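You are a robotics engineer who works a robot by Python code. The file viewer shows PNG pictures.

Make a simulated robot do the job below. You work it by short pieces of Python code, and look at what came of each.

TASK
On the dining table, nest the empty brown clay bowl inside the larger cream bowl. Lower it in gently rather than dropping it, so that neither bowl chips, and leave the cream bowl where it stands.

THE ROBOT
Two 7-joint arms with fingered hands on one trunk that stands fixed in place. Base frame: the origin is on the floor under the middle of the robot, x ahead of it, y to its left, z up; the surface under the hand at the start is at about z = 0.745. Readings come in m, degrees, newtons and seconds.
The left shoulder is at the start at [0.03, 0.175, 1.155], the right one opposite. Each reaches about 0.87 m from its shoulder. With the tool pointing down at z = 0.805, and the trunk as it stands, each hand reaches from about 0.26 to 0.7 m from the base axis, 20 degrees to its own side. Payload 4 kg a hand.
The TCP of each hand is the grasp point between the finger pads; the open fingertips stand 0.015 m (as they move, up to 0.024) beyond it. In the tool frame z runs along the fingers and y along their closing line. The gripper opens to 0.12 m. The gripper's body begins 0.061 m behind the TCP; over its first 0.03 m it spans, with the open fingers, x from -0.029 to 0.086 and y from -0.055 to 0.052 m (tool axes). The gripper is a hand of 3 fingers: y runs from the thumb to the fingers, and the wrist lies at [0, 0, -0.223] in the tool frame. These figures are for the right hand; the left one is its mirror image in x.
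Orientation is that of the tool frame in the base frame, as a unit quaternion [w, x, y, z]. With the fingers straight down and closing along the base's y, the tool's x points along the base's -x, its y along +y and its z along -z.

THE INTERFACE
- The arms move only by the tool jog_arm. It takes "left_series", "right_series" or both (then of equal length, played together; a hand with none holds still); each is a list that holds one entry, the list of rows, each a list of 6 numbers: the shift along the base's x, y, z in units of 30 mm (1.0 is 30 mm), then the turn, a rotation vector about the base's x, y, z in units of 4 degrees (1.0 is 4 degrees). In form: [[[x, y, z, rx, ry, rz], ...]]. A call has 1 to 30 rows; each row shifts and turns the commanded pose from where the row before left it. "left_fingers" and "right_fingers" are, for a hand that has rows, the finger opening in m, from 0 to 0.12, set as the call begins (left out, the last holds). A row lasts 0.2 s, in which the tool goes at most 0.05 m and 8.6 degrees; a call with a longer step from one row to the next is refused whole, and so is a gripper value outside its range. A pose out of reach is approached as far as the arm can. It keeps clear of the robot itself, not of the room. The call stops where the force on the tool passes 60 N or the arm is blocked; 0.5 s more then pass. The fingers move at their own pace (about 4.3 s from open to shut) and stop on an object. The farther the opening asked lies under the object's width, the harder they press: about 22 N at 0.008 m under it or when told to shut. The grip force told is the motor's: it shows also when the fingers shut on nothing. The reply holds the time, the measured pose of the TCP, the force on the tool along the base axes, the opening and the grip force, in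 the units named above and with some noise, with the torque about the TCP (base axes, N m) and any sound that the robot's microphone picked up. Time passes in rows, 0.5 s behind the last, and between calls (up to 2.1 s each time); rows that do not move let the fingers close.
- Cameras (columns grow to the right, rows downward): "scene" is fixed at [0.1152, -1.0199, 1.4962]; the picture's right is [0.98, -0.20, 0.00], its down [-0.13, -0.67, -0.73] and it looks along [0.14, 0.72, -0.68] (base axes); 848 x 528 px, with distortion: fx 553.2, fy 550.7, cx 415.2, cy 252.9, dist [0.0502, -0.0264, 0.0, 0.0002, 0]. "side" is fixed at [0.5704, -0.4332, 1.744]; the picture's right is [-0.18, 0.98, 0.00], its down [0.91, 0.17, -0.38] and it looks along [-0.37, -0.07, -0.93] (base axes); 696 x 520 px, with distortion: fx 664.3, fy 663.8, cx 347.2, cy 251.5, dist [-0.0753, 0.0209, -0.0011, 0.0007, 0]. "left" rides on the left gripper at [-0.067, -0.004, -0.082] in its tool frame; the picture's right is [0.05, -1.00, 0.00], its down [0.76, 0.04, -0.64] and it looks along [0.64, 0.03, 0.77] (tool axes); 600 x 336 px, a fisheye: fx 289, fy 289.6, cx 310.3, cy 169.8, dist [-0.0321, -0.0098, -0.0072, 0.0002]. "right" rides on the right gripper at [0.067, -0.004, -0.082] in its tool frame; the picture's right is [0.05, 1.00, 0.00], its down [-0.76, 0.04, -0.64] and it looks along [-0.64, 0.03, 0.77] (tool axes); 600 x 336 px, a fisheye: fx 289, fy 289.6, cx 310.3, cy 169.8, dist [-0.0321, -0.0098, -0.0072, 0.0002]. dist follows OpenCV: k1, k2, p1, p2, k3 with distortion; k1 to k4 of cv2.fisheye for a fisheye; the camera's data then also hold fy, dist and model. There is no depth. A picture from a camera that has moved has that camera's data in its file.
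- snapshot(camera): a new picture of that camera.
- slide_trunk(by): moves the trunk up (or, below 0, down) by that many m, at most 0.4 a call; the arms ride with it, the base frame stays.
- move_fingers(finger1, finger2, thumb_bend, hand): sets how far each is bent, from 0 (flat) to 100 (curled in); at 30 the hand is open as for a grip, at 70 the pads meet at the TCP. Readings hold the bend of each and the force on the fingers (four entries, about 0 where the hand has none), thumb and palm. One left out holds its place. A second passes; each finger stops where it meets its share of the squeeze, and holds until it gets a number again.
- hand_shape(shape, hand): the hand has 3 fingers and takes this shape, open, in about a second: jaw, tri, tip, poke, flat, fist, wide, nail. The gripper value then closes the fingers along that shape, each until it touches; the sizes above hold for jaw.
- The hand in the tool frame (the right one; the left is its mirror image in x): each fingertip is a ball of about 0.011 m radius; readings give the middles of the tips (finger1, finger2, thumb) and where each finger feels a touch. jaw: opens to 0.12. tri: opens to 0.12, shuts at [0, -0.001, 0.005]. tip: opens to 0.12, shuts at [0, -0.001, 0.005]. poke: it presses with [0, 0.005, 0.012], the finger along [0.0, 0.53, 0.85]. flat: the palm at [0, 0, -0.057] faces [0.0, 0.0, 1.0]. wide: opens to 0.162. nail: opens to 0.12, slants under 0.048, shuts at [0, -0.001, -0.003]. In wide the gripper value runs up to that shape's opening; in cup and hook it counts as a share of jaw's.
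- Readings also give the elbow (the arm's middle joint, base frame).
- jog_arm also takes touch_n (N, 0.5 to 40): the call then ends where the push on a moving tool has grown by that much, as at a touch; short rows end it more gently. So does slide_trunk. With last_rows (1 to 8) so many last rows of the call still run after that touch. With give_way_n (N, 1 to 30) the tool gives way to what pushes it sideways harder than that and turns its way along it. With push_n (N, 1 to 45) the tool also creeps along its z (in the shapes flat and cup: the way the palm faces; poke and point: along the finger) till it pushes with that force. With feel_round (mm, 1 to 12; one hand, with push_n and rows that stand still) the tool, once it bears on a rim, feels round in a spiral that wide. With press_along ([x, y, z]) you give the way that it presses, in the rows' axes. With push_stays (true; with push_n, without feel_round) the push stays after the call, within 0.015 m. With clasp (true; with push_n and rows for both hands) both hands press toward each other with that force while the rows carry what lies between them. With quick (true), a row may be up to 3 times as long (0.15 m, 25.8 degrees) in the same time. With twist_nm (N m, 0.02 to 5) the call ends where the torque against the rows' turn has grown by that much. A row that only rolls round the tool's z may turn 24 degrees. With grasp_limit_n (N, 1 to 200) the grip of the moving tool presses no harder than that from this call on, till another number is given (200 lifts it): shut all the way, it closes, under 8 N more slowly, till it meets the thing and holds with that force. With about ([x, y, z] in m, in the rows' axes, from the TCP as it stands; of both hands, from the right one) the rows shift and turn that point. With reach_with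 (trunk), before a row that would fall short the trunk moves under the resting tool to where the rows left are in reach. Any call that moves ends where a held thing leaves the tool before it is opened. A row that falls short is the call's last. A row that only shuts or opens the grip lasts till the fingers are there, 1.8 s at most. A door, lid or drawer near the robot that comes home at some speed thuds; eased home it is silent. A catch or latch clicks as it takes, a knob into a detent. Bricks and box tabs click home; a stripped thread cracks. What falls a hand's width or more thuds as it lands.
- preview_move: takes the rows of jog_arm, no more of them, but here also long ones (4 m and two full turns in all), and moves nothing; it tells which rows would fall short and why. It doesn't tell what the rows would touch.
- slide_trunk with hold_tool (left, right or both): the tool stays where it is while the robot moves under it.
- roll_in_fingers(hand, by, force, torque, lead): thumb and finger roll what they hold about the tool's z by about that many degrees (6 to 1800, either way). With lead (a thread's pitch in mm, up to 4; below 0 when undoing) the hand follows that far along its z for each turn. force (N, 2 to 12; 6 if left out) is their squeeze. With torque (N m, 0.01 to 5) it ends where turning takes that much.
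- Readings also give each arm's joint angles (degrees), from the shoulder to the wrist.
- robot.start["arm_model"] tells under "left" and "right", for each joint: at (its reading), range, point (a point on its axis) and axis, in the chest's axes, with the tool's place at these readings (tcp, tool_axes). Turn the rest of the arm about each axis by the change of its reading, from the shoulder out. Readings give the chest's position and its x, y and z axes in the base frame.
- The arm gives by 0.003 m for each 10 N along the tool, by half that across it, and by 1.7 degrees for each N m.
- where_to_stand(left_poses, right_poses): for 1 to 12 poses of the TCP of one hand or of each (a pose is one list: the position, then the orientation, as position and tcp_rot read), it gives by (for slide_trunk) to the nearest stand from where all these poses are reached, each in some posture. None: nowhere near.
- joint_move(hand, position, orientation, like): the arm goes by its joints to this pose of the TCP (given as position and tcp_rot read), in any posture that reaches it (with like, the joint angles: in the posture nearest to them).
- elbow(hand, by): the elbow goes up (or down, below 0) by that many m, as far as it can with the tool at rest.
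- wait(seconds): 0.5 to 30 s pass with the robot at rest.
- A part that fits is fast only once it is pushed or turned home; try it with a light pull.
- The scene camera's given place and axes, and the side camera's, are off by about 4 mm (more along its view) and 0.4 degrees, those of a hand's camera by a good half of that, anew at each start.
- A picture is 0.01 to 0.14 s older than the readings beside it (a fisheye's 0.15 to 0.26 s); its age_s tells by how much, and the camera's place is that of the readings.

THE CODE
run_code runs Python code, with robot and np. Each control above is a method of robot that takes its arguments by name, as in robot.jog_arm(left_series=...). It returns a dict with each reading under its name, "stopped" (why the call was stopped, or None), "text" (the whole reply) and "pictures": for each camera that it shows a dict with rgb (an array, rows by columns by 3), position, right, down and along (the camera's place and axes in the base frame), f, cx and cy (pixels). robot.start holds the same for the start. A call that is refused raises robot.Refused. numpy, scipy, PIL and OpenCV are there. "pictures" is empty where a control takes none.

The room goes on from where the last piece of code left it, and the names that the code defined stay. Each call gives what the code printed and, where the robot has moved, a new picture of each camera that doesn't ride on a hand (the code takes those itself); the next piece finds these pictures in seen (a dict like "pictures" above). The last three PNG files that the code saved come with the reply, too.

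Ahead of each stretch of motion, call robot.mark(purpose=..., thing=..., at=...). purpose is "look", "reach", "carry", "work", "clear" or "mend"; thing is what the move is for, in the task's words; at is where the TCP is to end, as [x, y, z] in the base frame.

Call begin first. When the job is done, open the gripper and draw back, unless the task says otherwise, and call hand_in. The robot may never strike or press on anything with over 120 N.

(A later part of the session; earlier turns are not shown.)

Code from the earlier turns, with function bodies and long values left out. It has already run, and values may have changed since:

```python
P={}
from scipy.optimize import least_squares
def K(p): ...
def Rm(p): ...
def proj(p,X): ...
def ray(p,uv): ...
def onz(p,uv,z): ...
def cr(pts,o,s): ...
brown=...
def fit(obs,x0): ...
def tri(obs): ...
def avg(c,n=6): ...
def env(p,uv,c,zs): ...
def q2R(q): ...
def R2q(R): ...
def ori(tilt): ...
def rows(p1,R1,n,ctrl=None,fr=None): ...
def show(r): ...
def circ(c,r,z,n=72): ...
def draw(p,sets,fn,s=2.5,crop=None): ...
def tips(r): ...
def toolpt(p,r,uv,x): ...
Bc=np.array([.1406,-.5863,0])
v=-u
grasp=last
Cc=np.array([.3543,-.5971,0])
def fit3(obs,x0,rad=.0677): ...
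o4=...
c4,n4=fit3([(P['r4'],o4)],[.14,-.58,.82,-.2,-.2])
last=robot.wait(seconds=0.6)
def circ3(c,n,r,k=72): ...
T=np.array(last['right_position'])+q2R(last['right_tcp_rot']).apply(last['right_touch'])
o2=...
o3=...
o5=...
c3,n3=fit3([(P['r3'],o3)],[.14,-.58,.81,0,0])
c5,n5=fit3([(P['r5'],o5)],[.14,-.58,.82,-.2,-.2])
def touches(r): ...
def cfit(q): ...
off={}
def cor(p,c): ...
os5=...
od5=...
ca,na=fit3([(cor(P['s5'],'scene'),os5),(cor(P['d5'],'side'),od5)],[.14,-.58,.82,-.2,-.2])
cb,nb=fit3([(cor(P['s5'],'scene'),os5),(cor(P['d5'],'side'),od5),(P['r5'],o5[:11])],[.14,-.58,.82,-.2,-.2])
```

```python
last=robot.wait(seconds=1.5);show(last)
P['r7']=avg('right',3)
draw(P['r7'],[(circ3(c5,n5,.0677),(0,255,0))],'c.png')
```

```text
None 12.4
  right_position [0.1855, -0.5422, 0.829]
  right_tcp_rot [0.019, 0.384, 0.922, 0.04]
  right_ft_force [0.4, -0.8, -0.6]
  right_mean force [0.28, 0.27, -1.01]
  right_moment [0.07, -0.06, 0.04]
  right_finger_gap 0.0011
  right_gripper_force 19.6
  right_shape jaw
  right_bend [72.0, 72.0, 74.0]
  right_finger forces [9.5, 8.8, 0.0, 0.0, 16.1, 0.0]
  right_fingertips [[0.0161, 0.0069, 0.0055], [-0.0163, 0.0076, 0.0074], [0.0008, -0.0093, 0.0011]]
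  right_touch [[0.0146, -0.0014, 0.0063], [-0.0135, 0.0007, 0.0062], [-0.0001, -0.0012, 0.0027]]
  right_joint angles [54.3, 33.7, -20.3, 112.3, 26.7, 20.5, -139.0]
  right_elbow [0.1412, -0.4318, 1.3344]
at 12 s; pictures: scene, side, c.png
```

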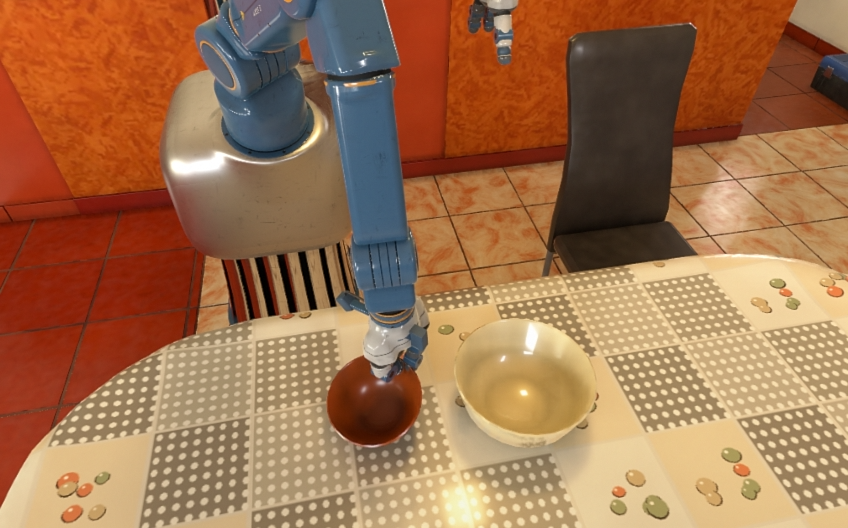

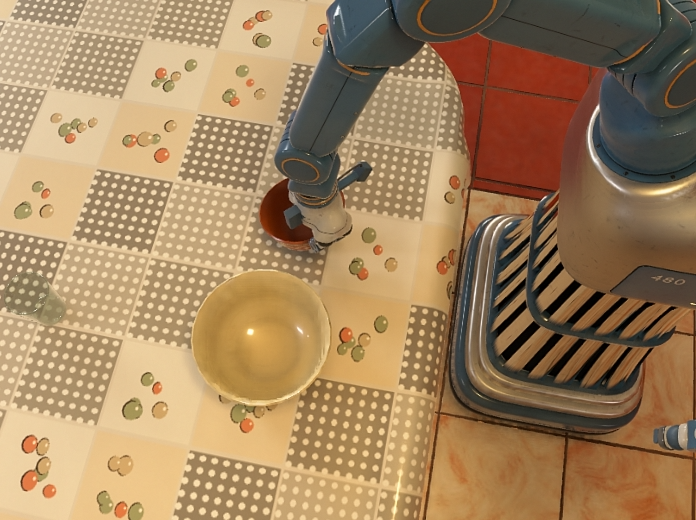

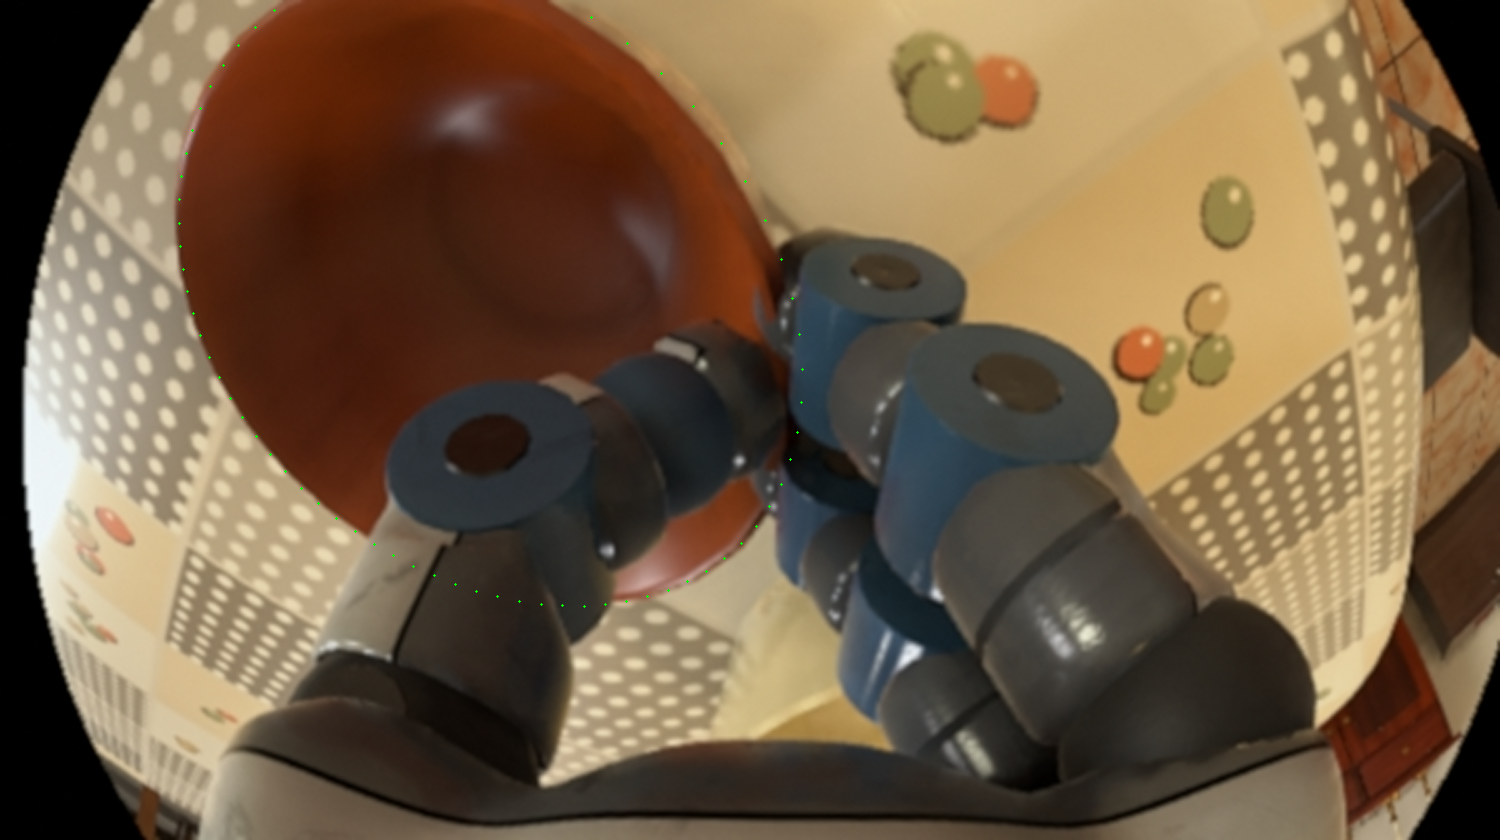

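```python
p0=np.array(last['right_position']); p1=p0+v*.016+[0,0,-.022]
robot.mark(purpose='mend',thing='brown clay bowl',at=p1.tolist())
last=robot.jog_arm(right_series=[rows(p1,ori(0),7,[p0+v*.0095+[0,0,-.010]])]); show(last)
P['r8']=avg('right',3)
B2=np.array(last['right_position'])-v*.064
draw(P['r8'],[(circ(B2,.0677,.807),(0,255,0))],'c.png')
draw(seen['side'],[(circ(B2,.0677,.807),(0,255,0))],'b.png',s=8,crop=(245,160,365,270))
draw(cor(seen['scene'],'scene'),[(circ(B2,.0677,.807),(0,255,0))],'a.png',s=8,crop=(310,330,440,465))
```

```text
None 14.1
  right_position [0.1955, -0.5303, 0.8069]
  right_tcp_rot [0.0, 0.383, 0.924, 0.002]
  right_ft_force [0.4, -1.1, -0.1]
  right_moment [-0.05, -0.03, 0.02]
  right_finger_gap 0.0014
  right_gripper_force 19.9
  right_shape jaw
  right_bend [73.0, 72.0, 74.0]
  right_finger forces [10.5, 9.0, 0.1, 0.0, 16.9, 0.0]
  right_fingertips [[0.0161, 0.0069, 0.0055], [-0.0163, 0.0076, 0.0074], [0.0008, -0.0093, 0.0011]]
  right_touch [[0.0128, -0.0008, 0.0039], [-0.0126, 0.0004, 0.0035], [0.0004, -0.0005, 0.0038]]
  right_joint angles [47.1, 37.8, -24.1, 113.7, 25.7, 14.1, -133.4]
  right_elbow [0.1759, -0.425, 1.3202]
  right joints allow a turn about the tool's z of [340.0, -120.0]
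at 14 s; pictures: scene, side, c.png, b.png, a.png
```

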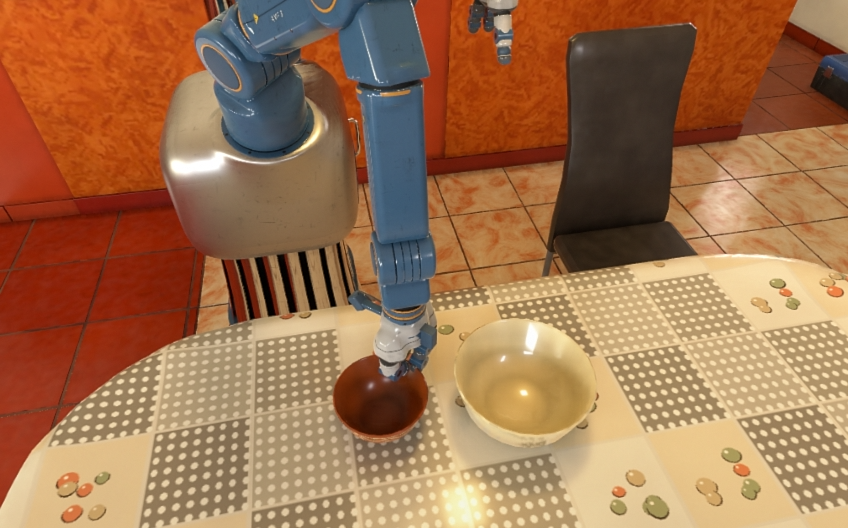

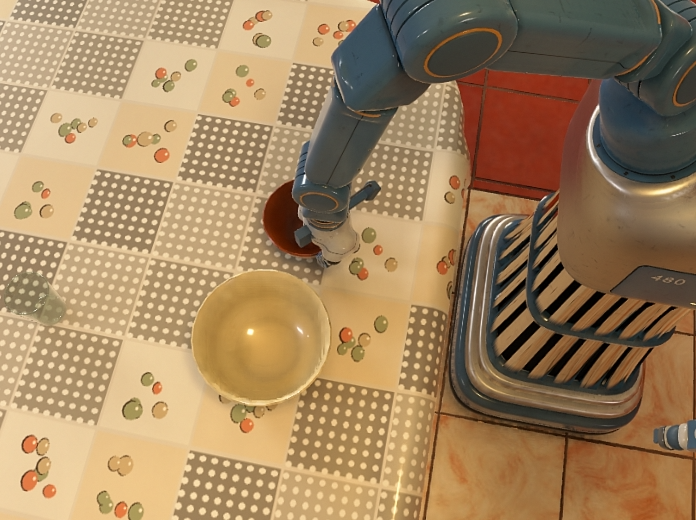

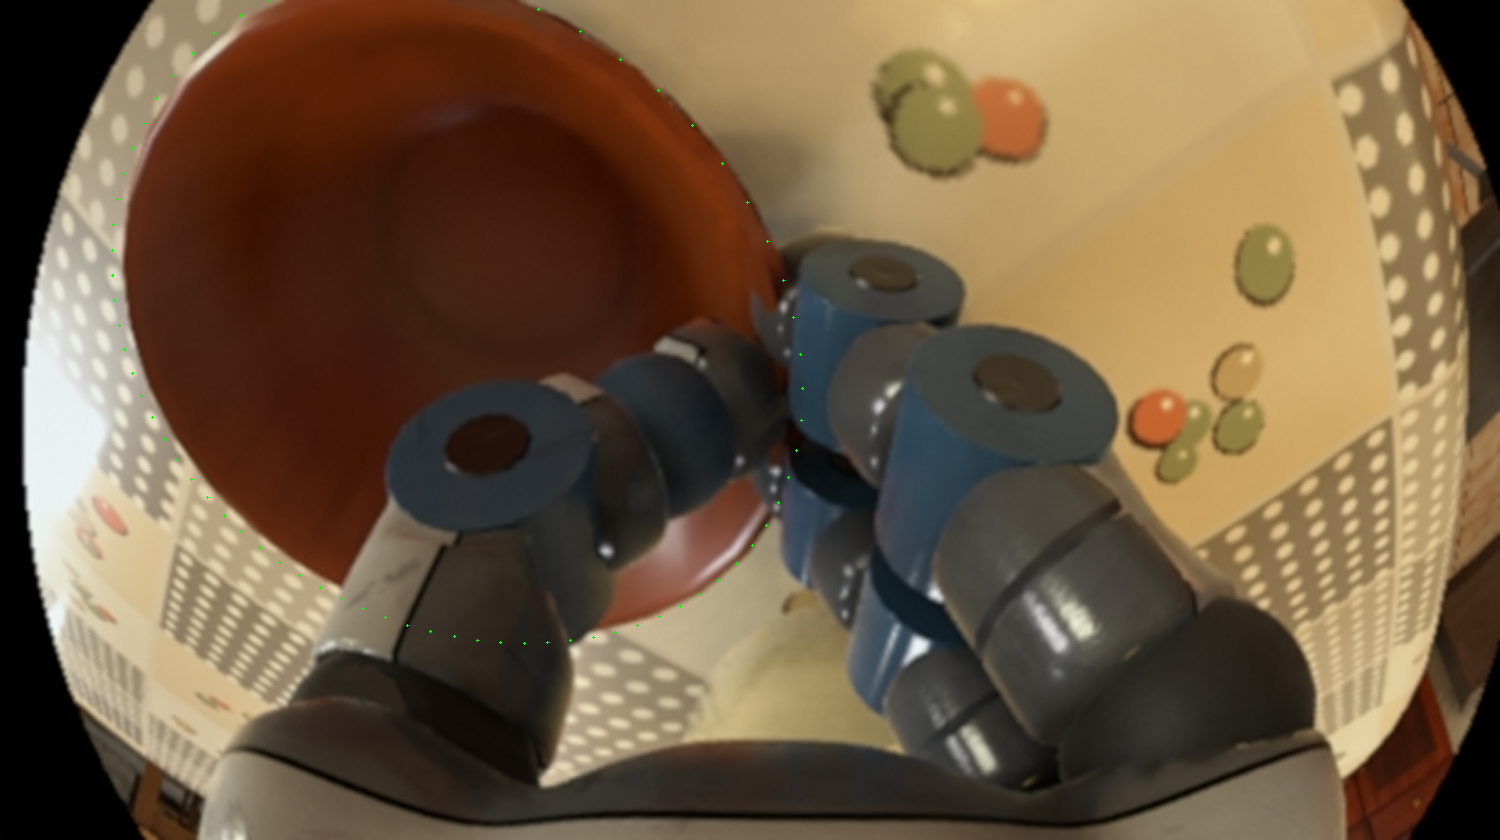

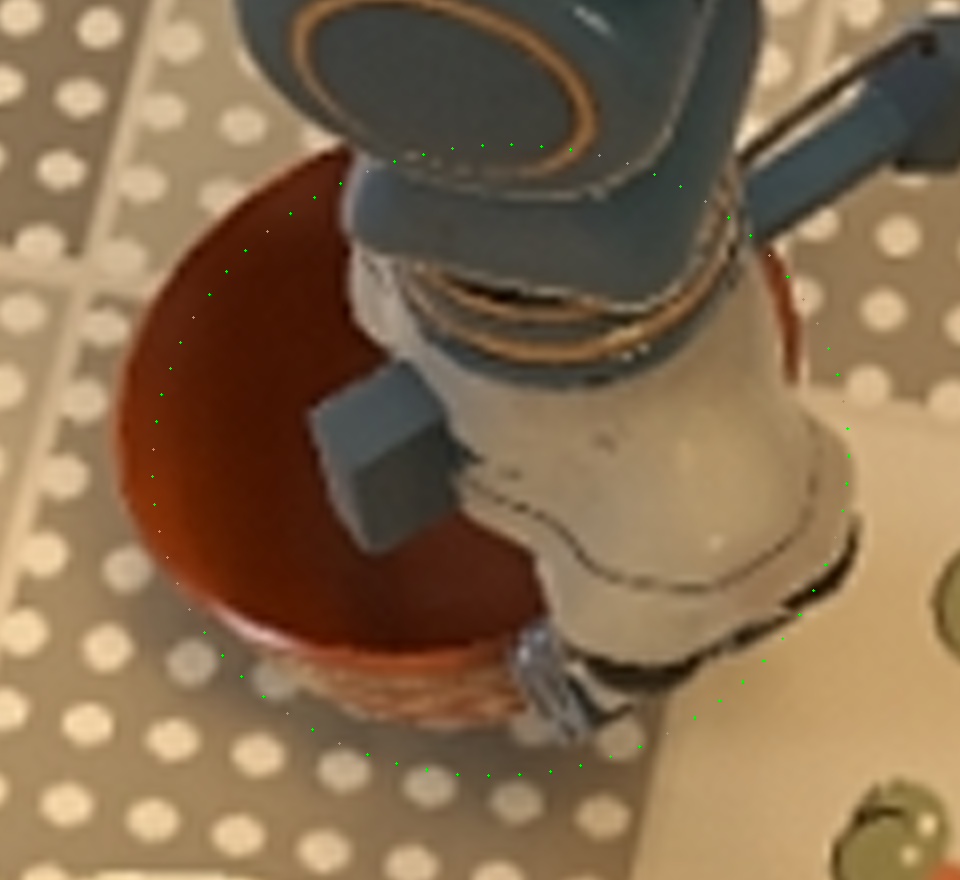

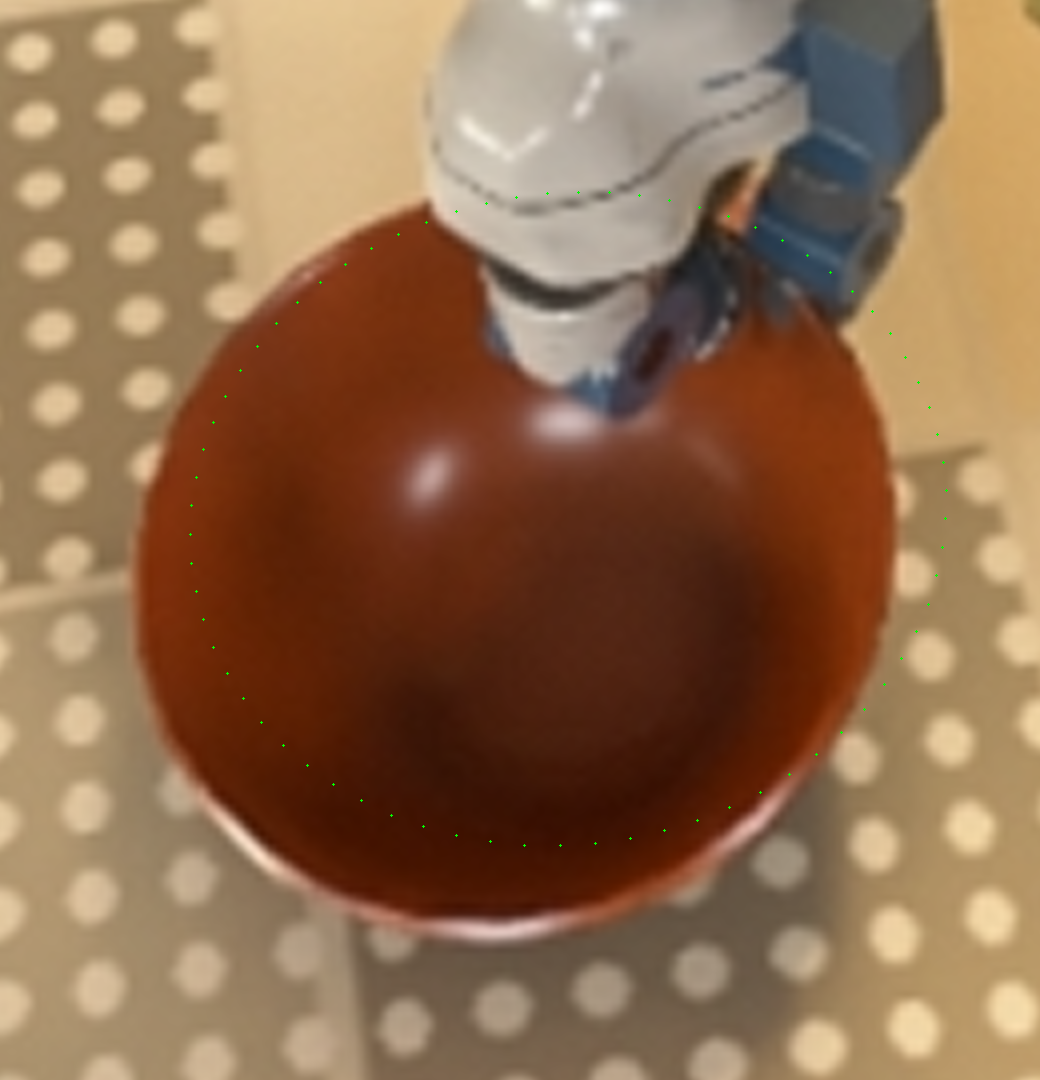

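```python
p0=np.array(last['right_position']); p1=p0-v*.0065; p1[2]=.785
robot.mark(purpose='mend',thing='brown clay bowl',at=p1.tolist())
last=robot.jog_arm(right_series=[[[0]*6]+rows(p1,None,5)],right_fingers=0.016); show(last)
P['r9']=avg('right',3)
draw(P['r9'],[(circ(B2,.0677,.807),(0,255,0))],'a.png')
if last['stopped'] is None and max(last['right_finger forces'])<2:
    last=robot.jog_arm(right_series=[[[0]*6]*5],right_fingers=0.0,grasp_limit_n=200); show(last)
    grasp=last
    P['r10']=avg('right',3)
    draw(P['r10'],[(circ(B2,.0677,.807),(0,255,0))],'b.png')
```

```text
None 16.5
  right_position [0.1925, -0.5349, 0.7854]
  right_tcp_rot [0.0, 0.382, 0.924, -0.001]
  right_ft_force [0.5, -0.7, 0.2]
  right_moment [-0.01, -0.03, -0.04]
  right_finger_gap 0.0163
  right_gripper_force 0.1
  right_shape jaw
  right_bend [65.0, 65.0, 65.0]
  right_finger forces [0.0, 0.0, 0.1, 0.0, 0.1, 0.1]
  right_fingertips [[0.0155, 0.0182, 0.0053], [-0.0151, 0.0186, 0.0051], [0.0003, -0.0205, 0.003]]
  right_joint angles [50.6, 41.0, -21.3, 111.8, 26.1, 11.9, -134.4]
  right_elbow [0.1752, -0.4408, 1.3013]
  right joints allow a turn about the tool's z of [340.0, -120.0]
None 18.2
  right_position [0.1921, -0.5341, 0.7867]
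  right_tcp_rot [-0.001, 0.382, 0.924, -0.008]
  right_ft_force [-0.6, -0.5, 3.0]
  right_mean force [-0.16, -0.12, 1.19]
  right_moment [-0.3, 0.24, 0.06]
  right_finger_gap 0.0001
  right_gripper_force 22.1
  right_shape jaw
  right_bend [67.0, 72.0, 71.0]
  right_finger forces [11.8, 9.5, 0.1, 0.0, 23.7, 0.0]
  right_fingertips [[0.0166, 0.0056, 0.0051], [-0.0156, 0.0057, 0.0062], [0.0006, -0.0113, 0.003]]
  right_touch [[0.0127, 0.0023, -0.007], [-0.014, -0.0007, 0.0041], [0.0017, -0.0079, 0.0134]]
  right_joint angles [49.6, 41.0, -22.1, 112.0, 26.0, 11.5, -134.0]
  right_elbow [0.1807, -0.438, 1.3023]
  right joints allow a turn about the tool's z of [340.0, -120.0]
at 18 s; pictures: scene, side, a.png, b.png
```

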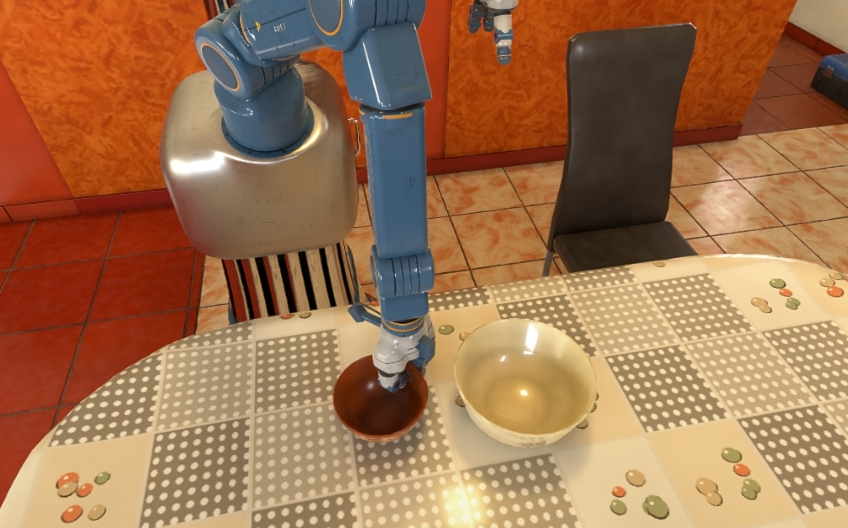

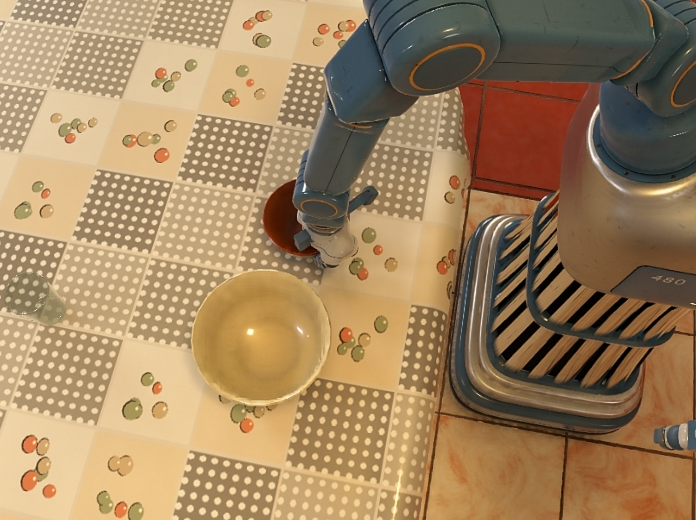

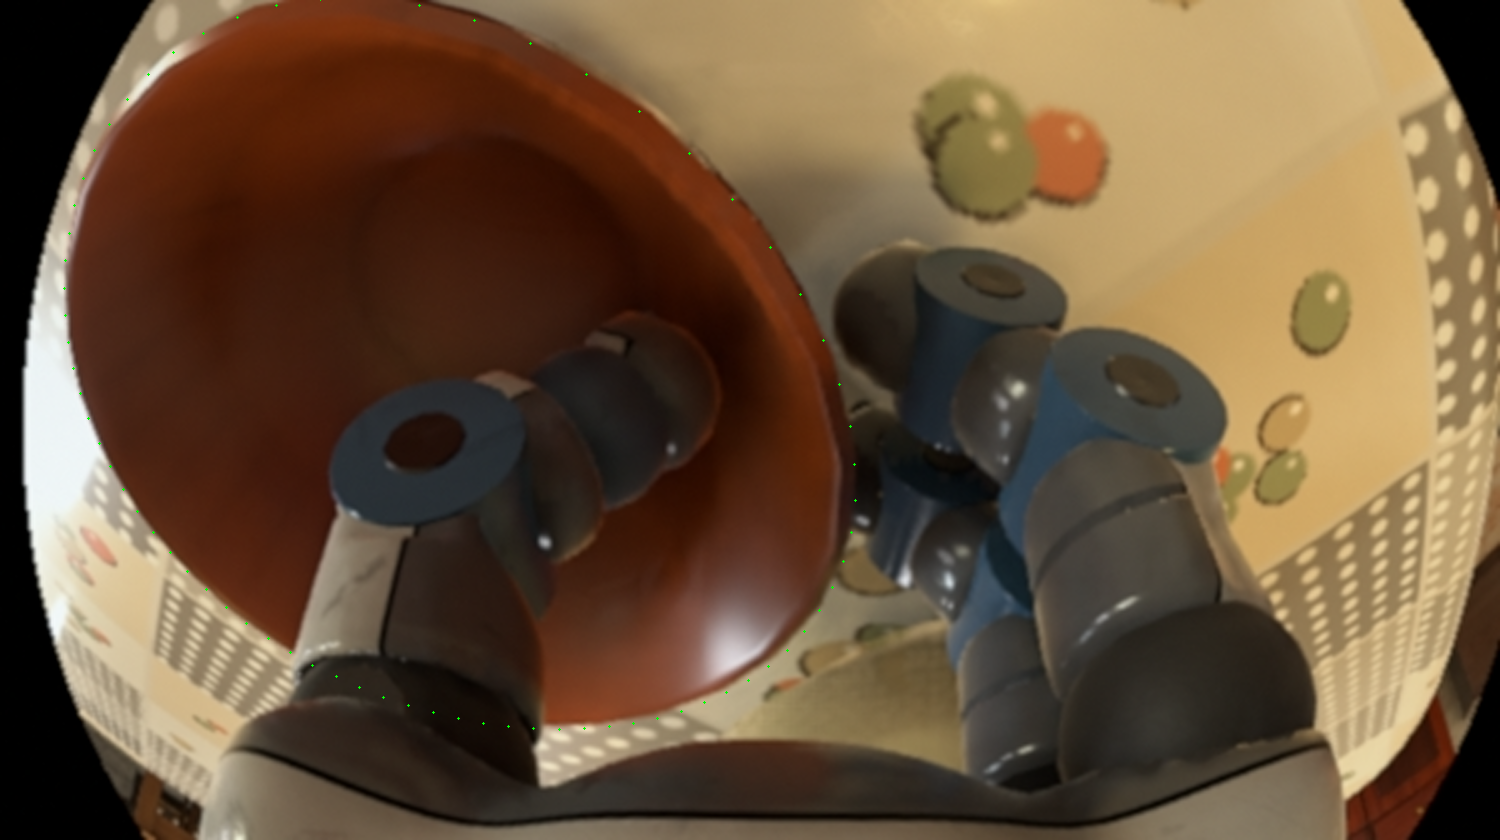

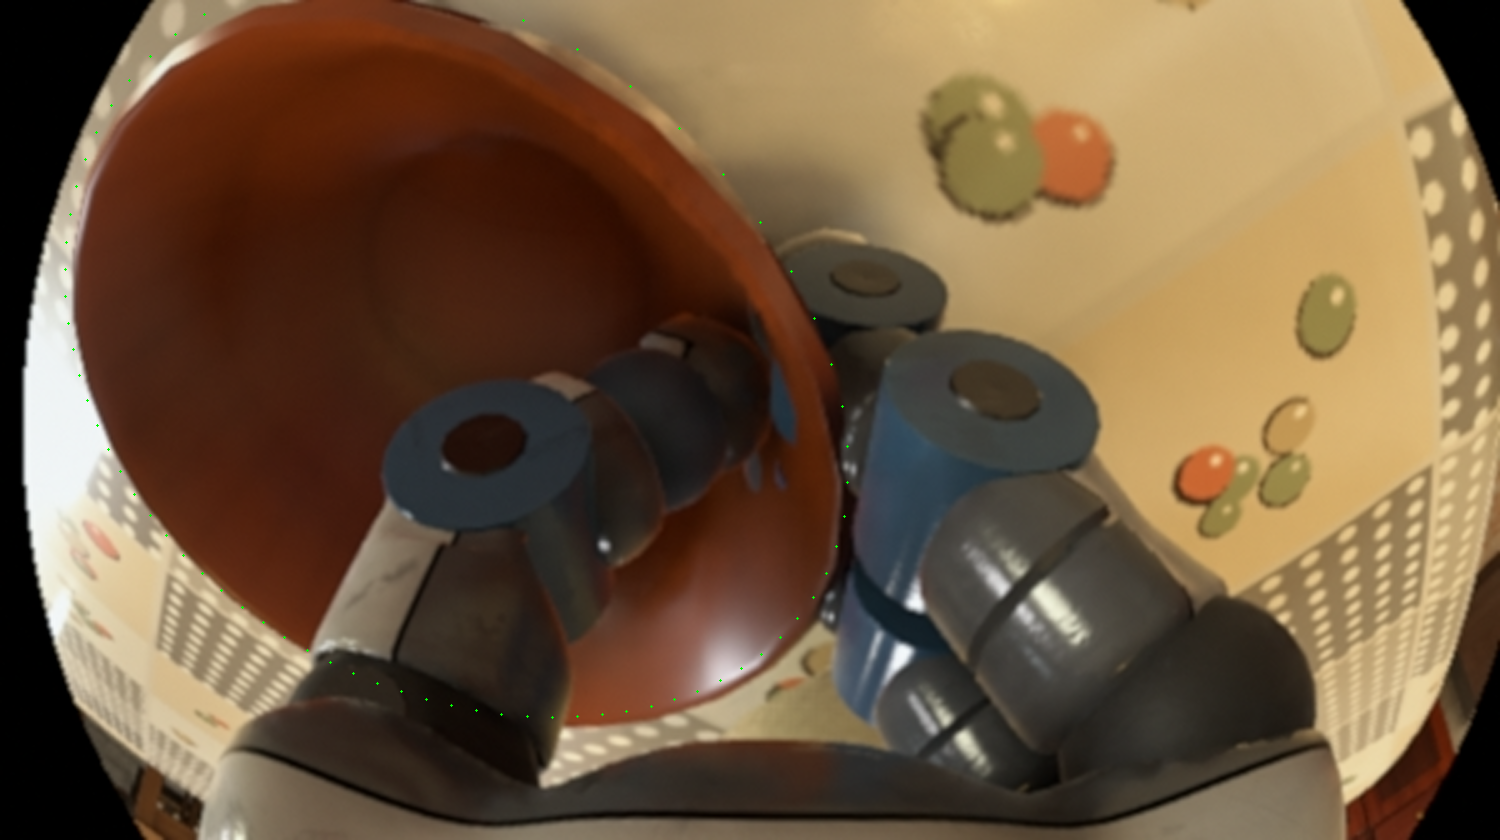

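```python
robot.mark(purpose='carry',thing='brown clay bowl',at=(Cc+v*.049+[0,0,.798]).tolist())
p0=np.array(last['right_position'])
last=robot.jog_arm(right_series=[rows(p0-v*.008+[0,0,.055],None,8)]); show(last)
P['r11']=avg('right',3);P['s11']=cor(avg('scene',3),'scene');P['d11']=cor(avg('side',3),'side')
draw(P['r11'],[],'c.png')
draw(P['d11'],[],'b.png',s=8,crop=(245,160,365,270))
draw(P['s11'],[],'a.png',s=8,crop=(310,320,440,455))
```

```text
None 20.3
  right_position [0.1861, -0.5395, 0.841]
  right_tcp_rot [0.001, 0.383, 0.924, 0.002]
  right_ft_force [-0.1, 0.2, -2.6]
  right_moment [0.09, -0.11, 0.0]
  right_finger_gap 0.0001
  right_gripper_force 22.4
  right_shape jaw
  right_bend [67.0, 67.0, 70.0]
  right_finger forces [10.7, 10.7, 0.0, 0.0, 21.7, 0.1]
  right_fingertips [[0.0166, 0.0056, 0.0051], [-0.0156, 0.0057, 0.0062], [0.0006, -0.0113, 0.003]]
  right_touch [[0.0139, -0.0014, 0.0073], [-0.0133, -0.0011, 0.0056], [0.0014, -0.0013, 0.0022]]
  right_joint angles [45.5, 32.9, -27.2, 114.8, 22.1, 17.8, -131.6]
  right_elbow [0.164, -0.4146, 1.3472]
  right joints allow a turn about the tool's z of [340.0, -120.0]
at 20 s; pictures: scene, side, c.png, b.png, a.png
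```

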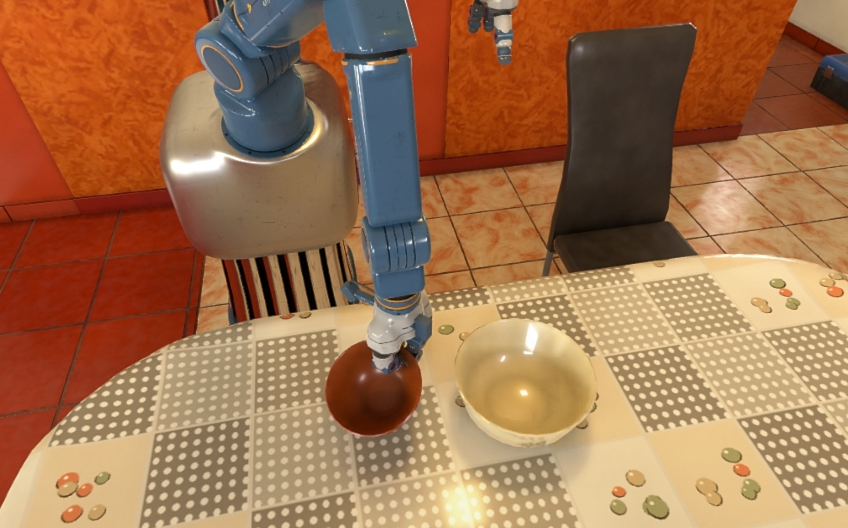

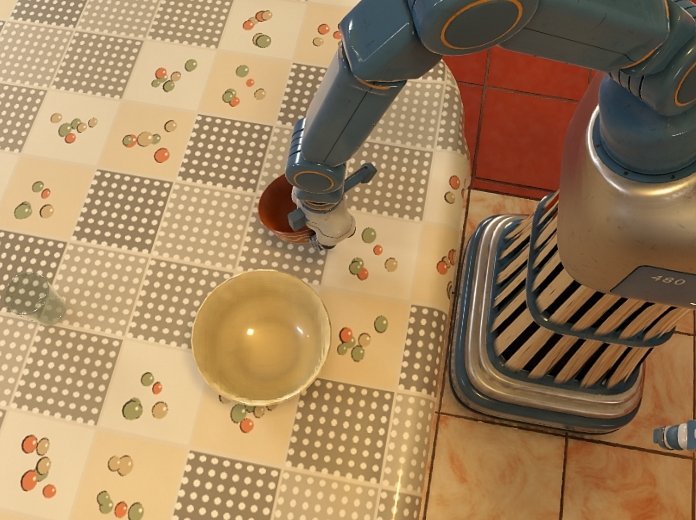

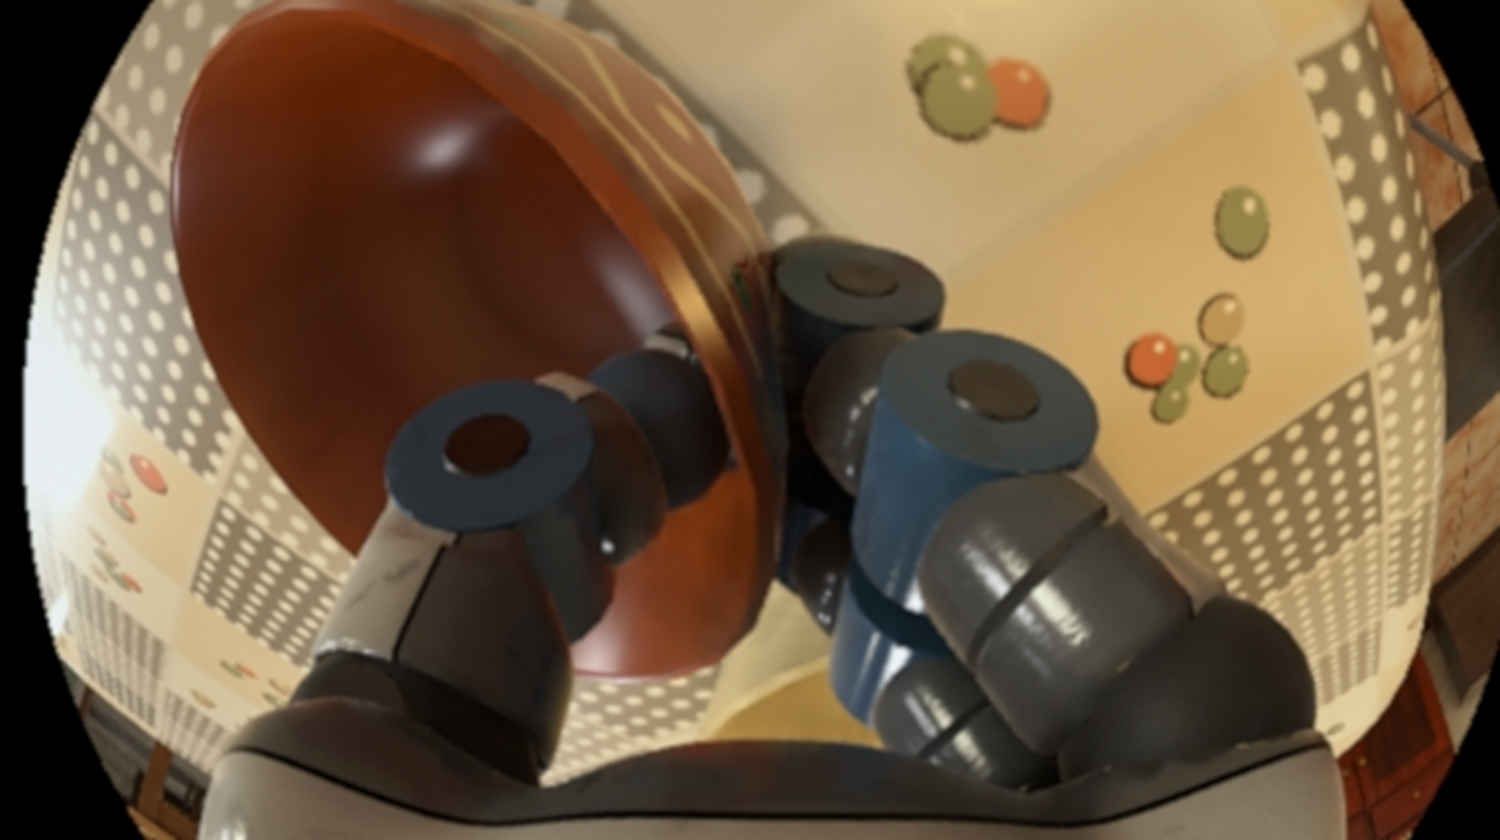

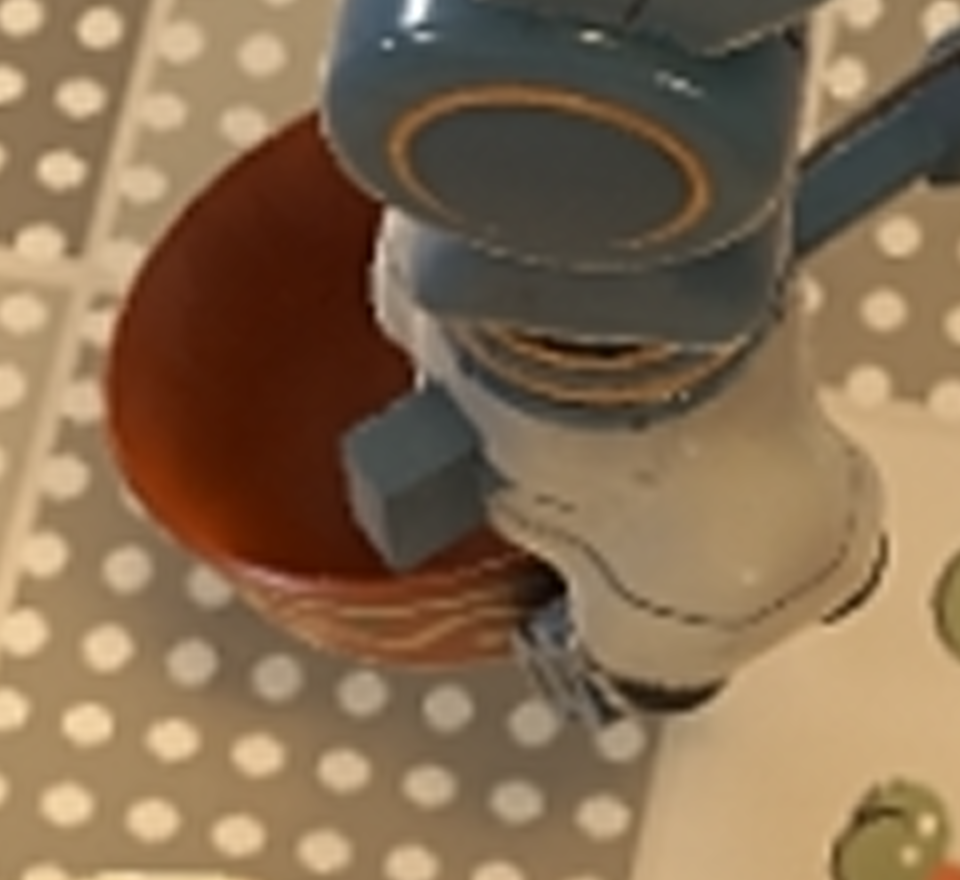

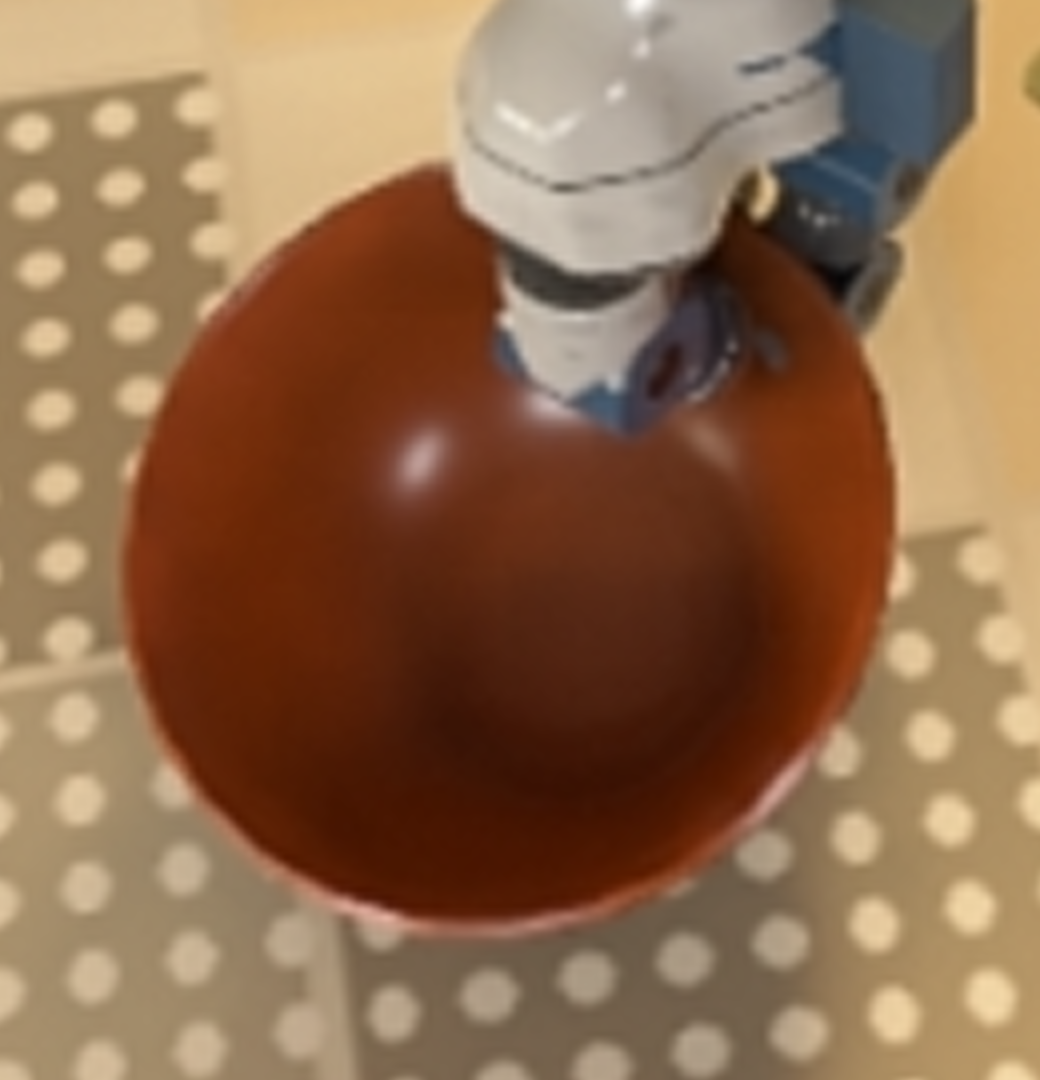

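```python
o11=cr([(285,0),(225,42),(185,105),(170,195),(183,300),(220,395),(280,480),(352,552),(580,676),(670,677),(720,660)],(0,0),2.5)
os11=cr([(445,162),(340,200),(240,285),(160,400),(123,560),(145,710),(215,830),(340,912),(480,938),(620,918),(750,845),(850,710),(897,520),(885,400),(850,305),(790,240)],(310,320),8)
od11=cr([(315,107),(230,160),(150,250),(105,370),(120,470),(170,538),(250,585),(340,592),(440,580),(510,560)],(245,160),8)
c11,n11=fit3([(P['s11'],os11),(P['d11'],od11),(P['r11'],o11)],[.14,-.58,.83,-.2,-.2])
print((c11-touches(last))@n11,circ3(c11-n11*.062,n11,.028)[:,2].min())
last=robot.wait(seconds=0.7);show(last)
P['r12']=avg('right',3)
draw(P['r11'],[(circ3(c11,n11,.0677),(0,255,0))],'a.png')
draw(P['r12'],[(circ3(c11,n11,.0677),(0,255,0))],'b.png')
```

```text
centre [ 0.1398 -0.5869  0.8424] n [-0.2195 -0.2723  0.9369] tilt 20.46986880698186 sd 0.0014409612967984805
[0.0313 0.0288 0.0261] 0.7745406034744443
None 21.0
  right_position [0.1866, -0.5396, 0.841]
  right_tcp_rot [0.001, 0.383, 0.924, 0.002]
  right_ft_force [-0.1, -0.3, -2.0]
  right_mean force [-0.08, 0.28, -2.39]
  right_moment [0.09, -0.09, 0.02]
  right_finger_gap 0.0001
  right_gripper_force 22.2
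  right_shape jaw
  right_bend [67.0, 67.0, 70.0]
  right_finger forces [10.7, 11.5, 0.0, 0.0, 22.3, 0.1]
  right_fingertips [[0.0166, 0.0056, 0.0051], [-0.0156, 0.0057, 0.0062], [0.0006, -0.0113, 0.003]]
  right_touch [[0.0128, -0.0012, 0.0068], [-0.0129, -0.001, 0.0059], [0.0003, -0.0015, 0.0014]]
  right_joint angles [45.5, 32.9, -27.2, 114.7, 22.1, 17.8, -131.6]
  right_elbow [0.1634, -0.4154, 1.3473]
at 21 s; pictures: scene, side, a.png, b.png
```

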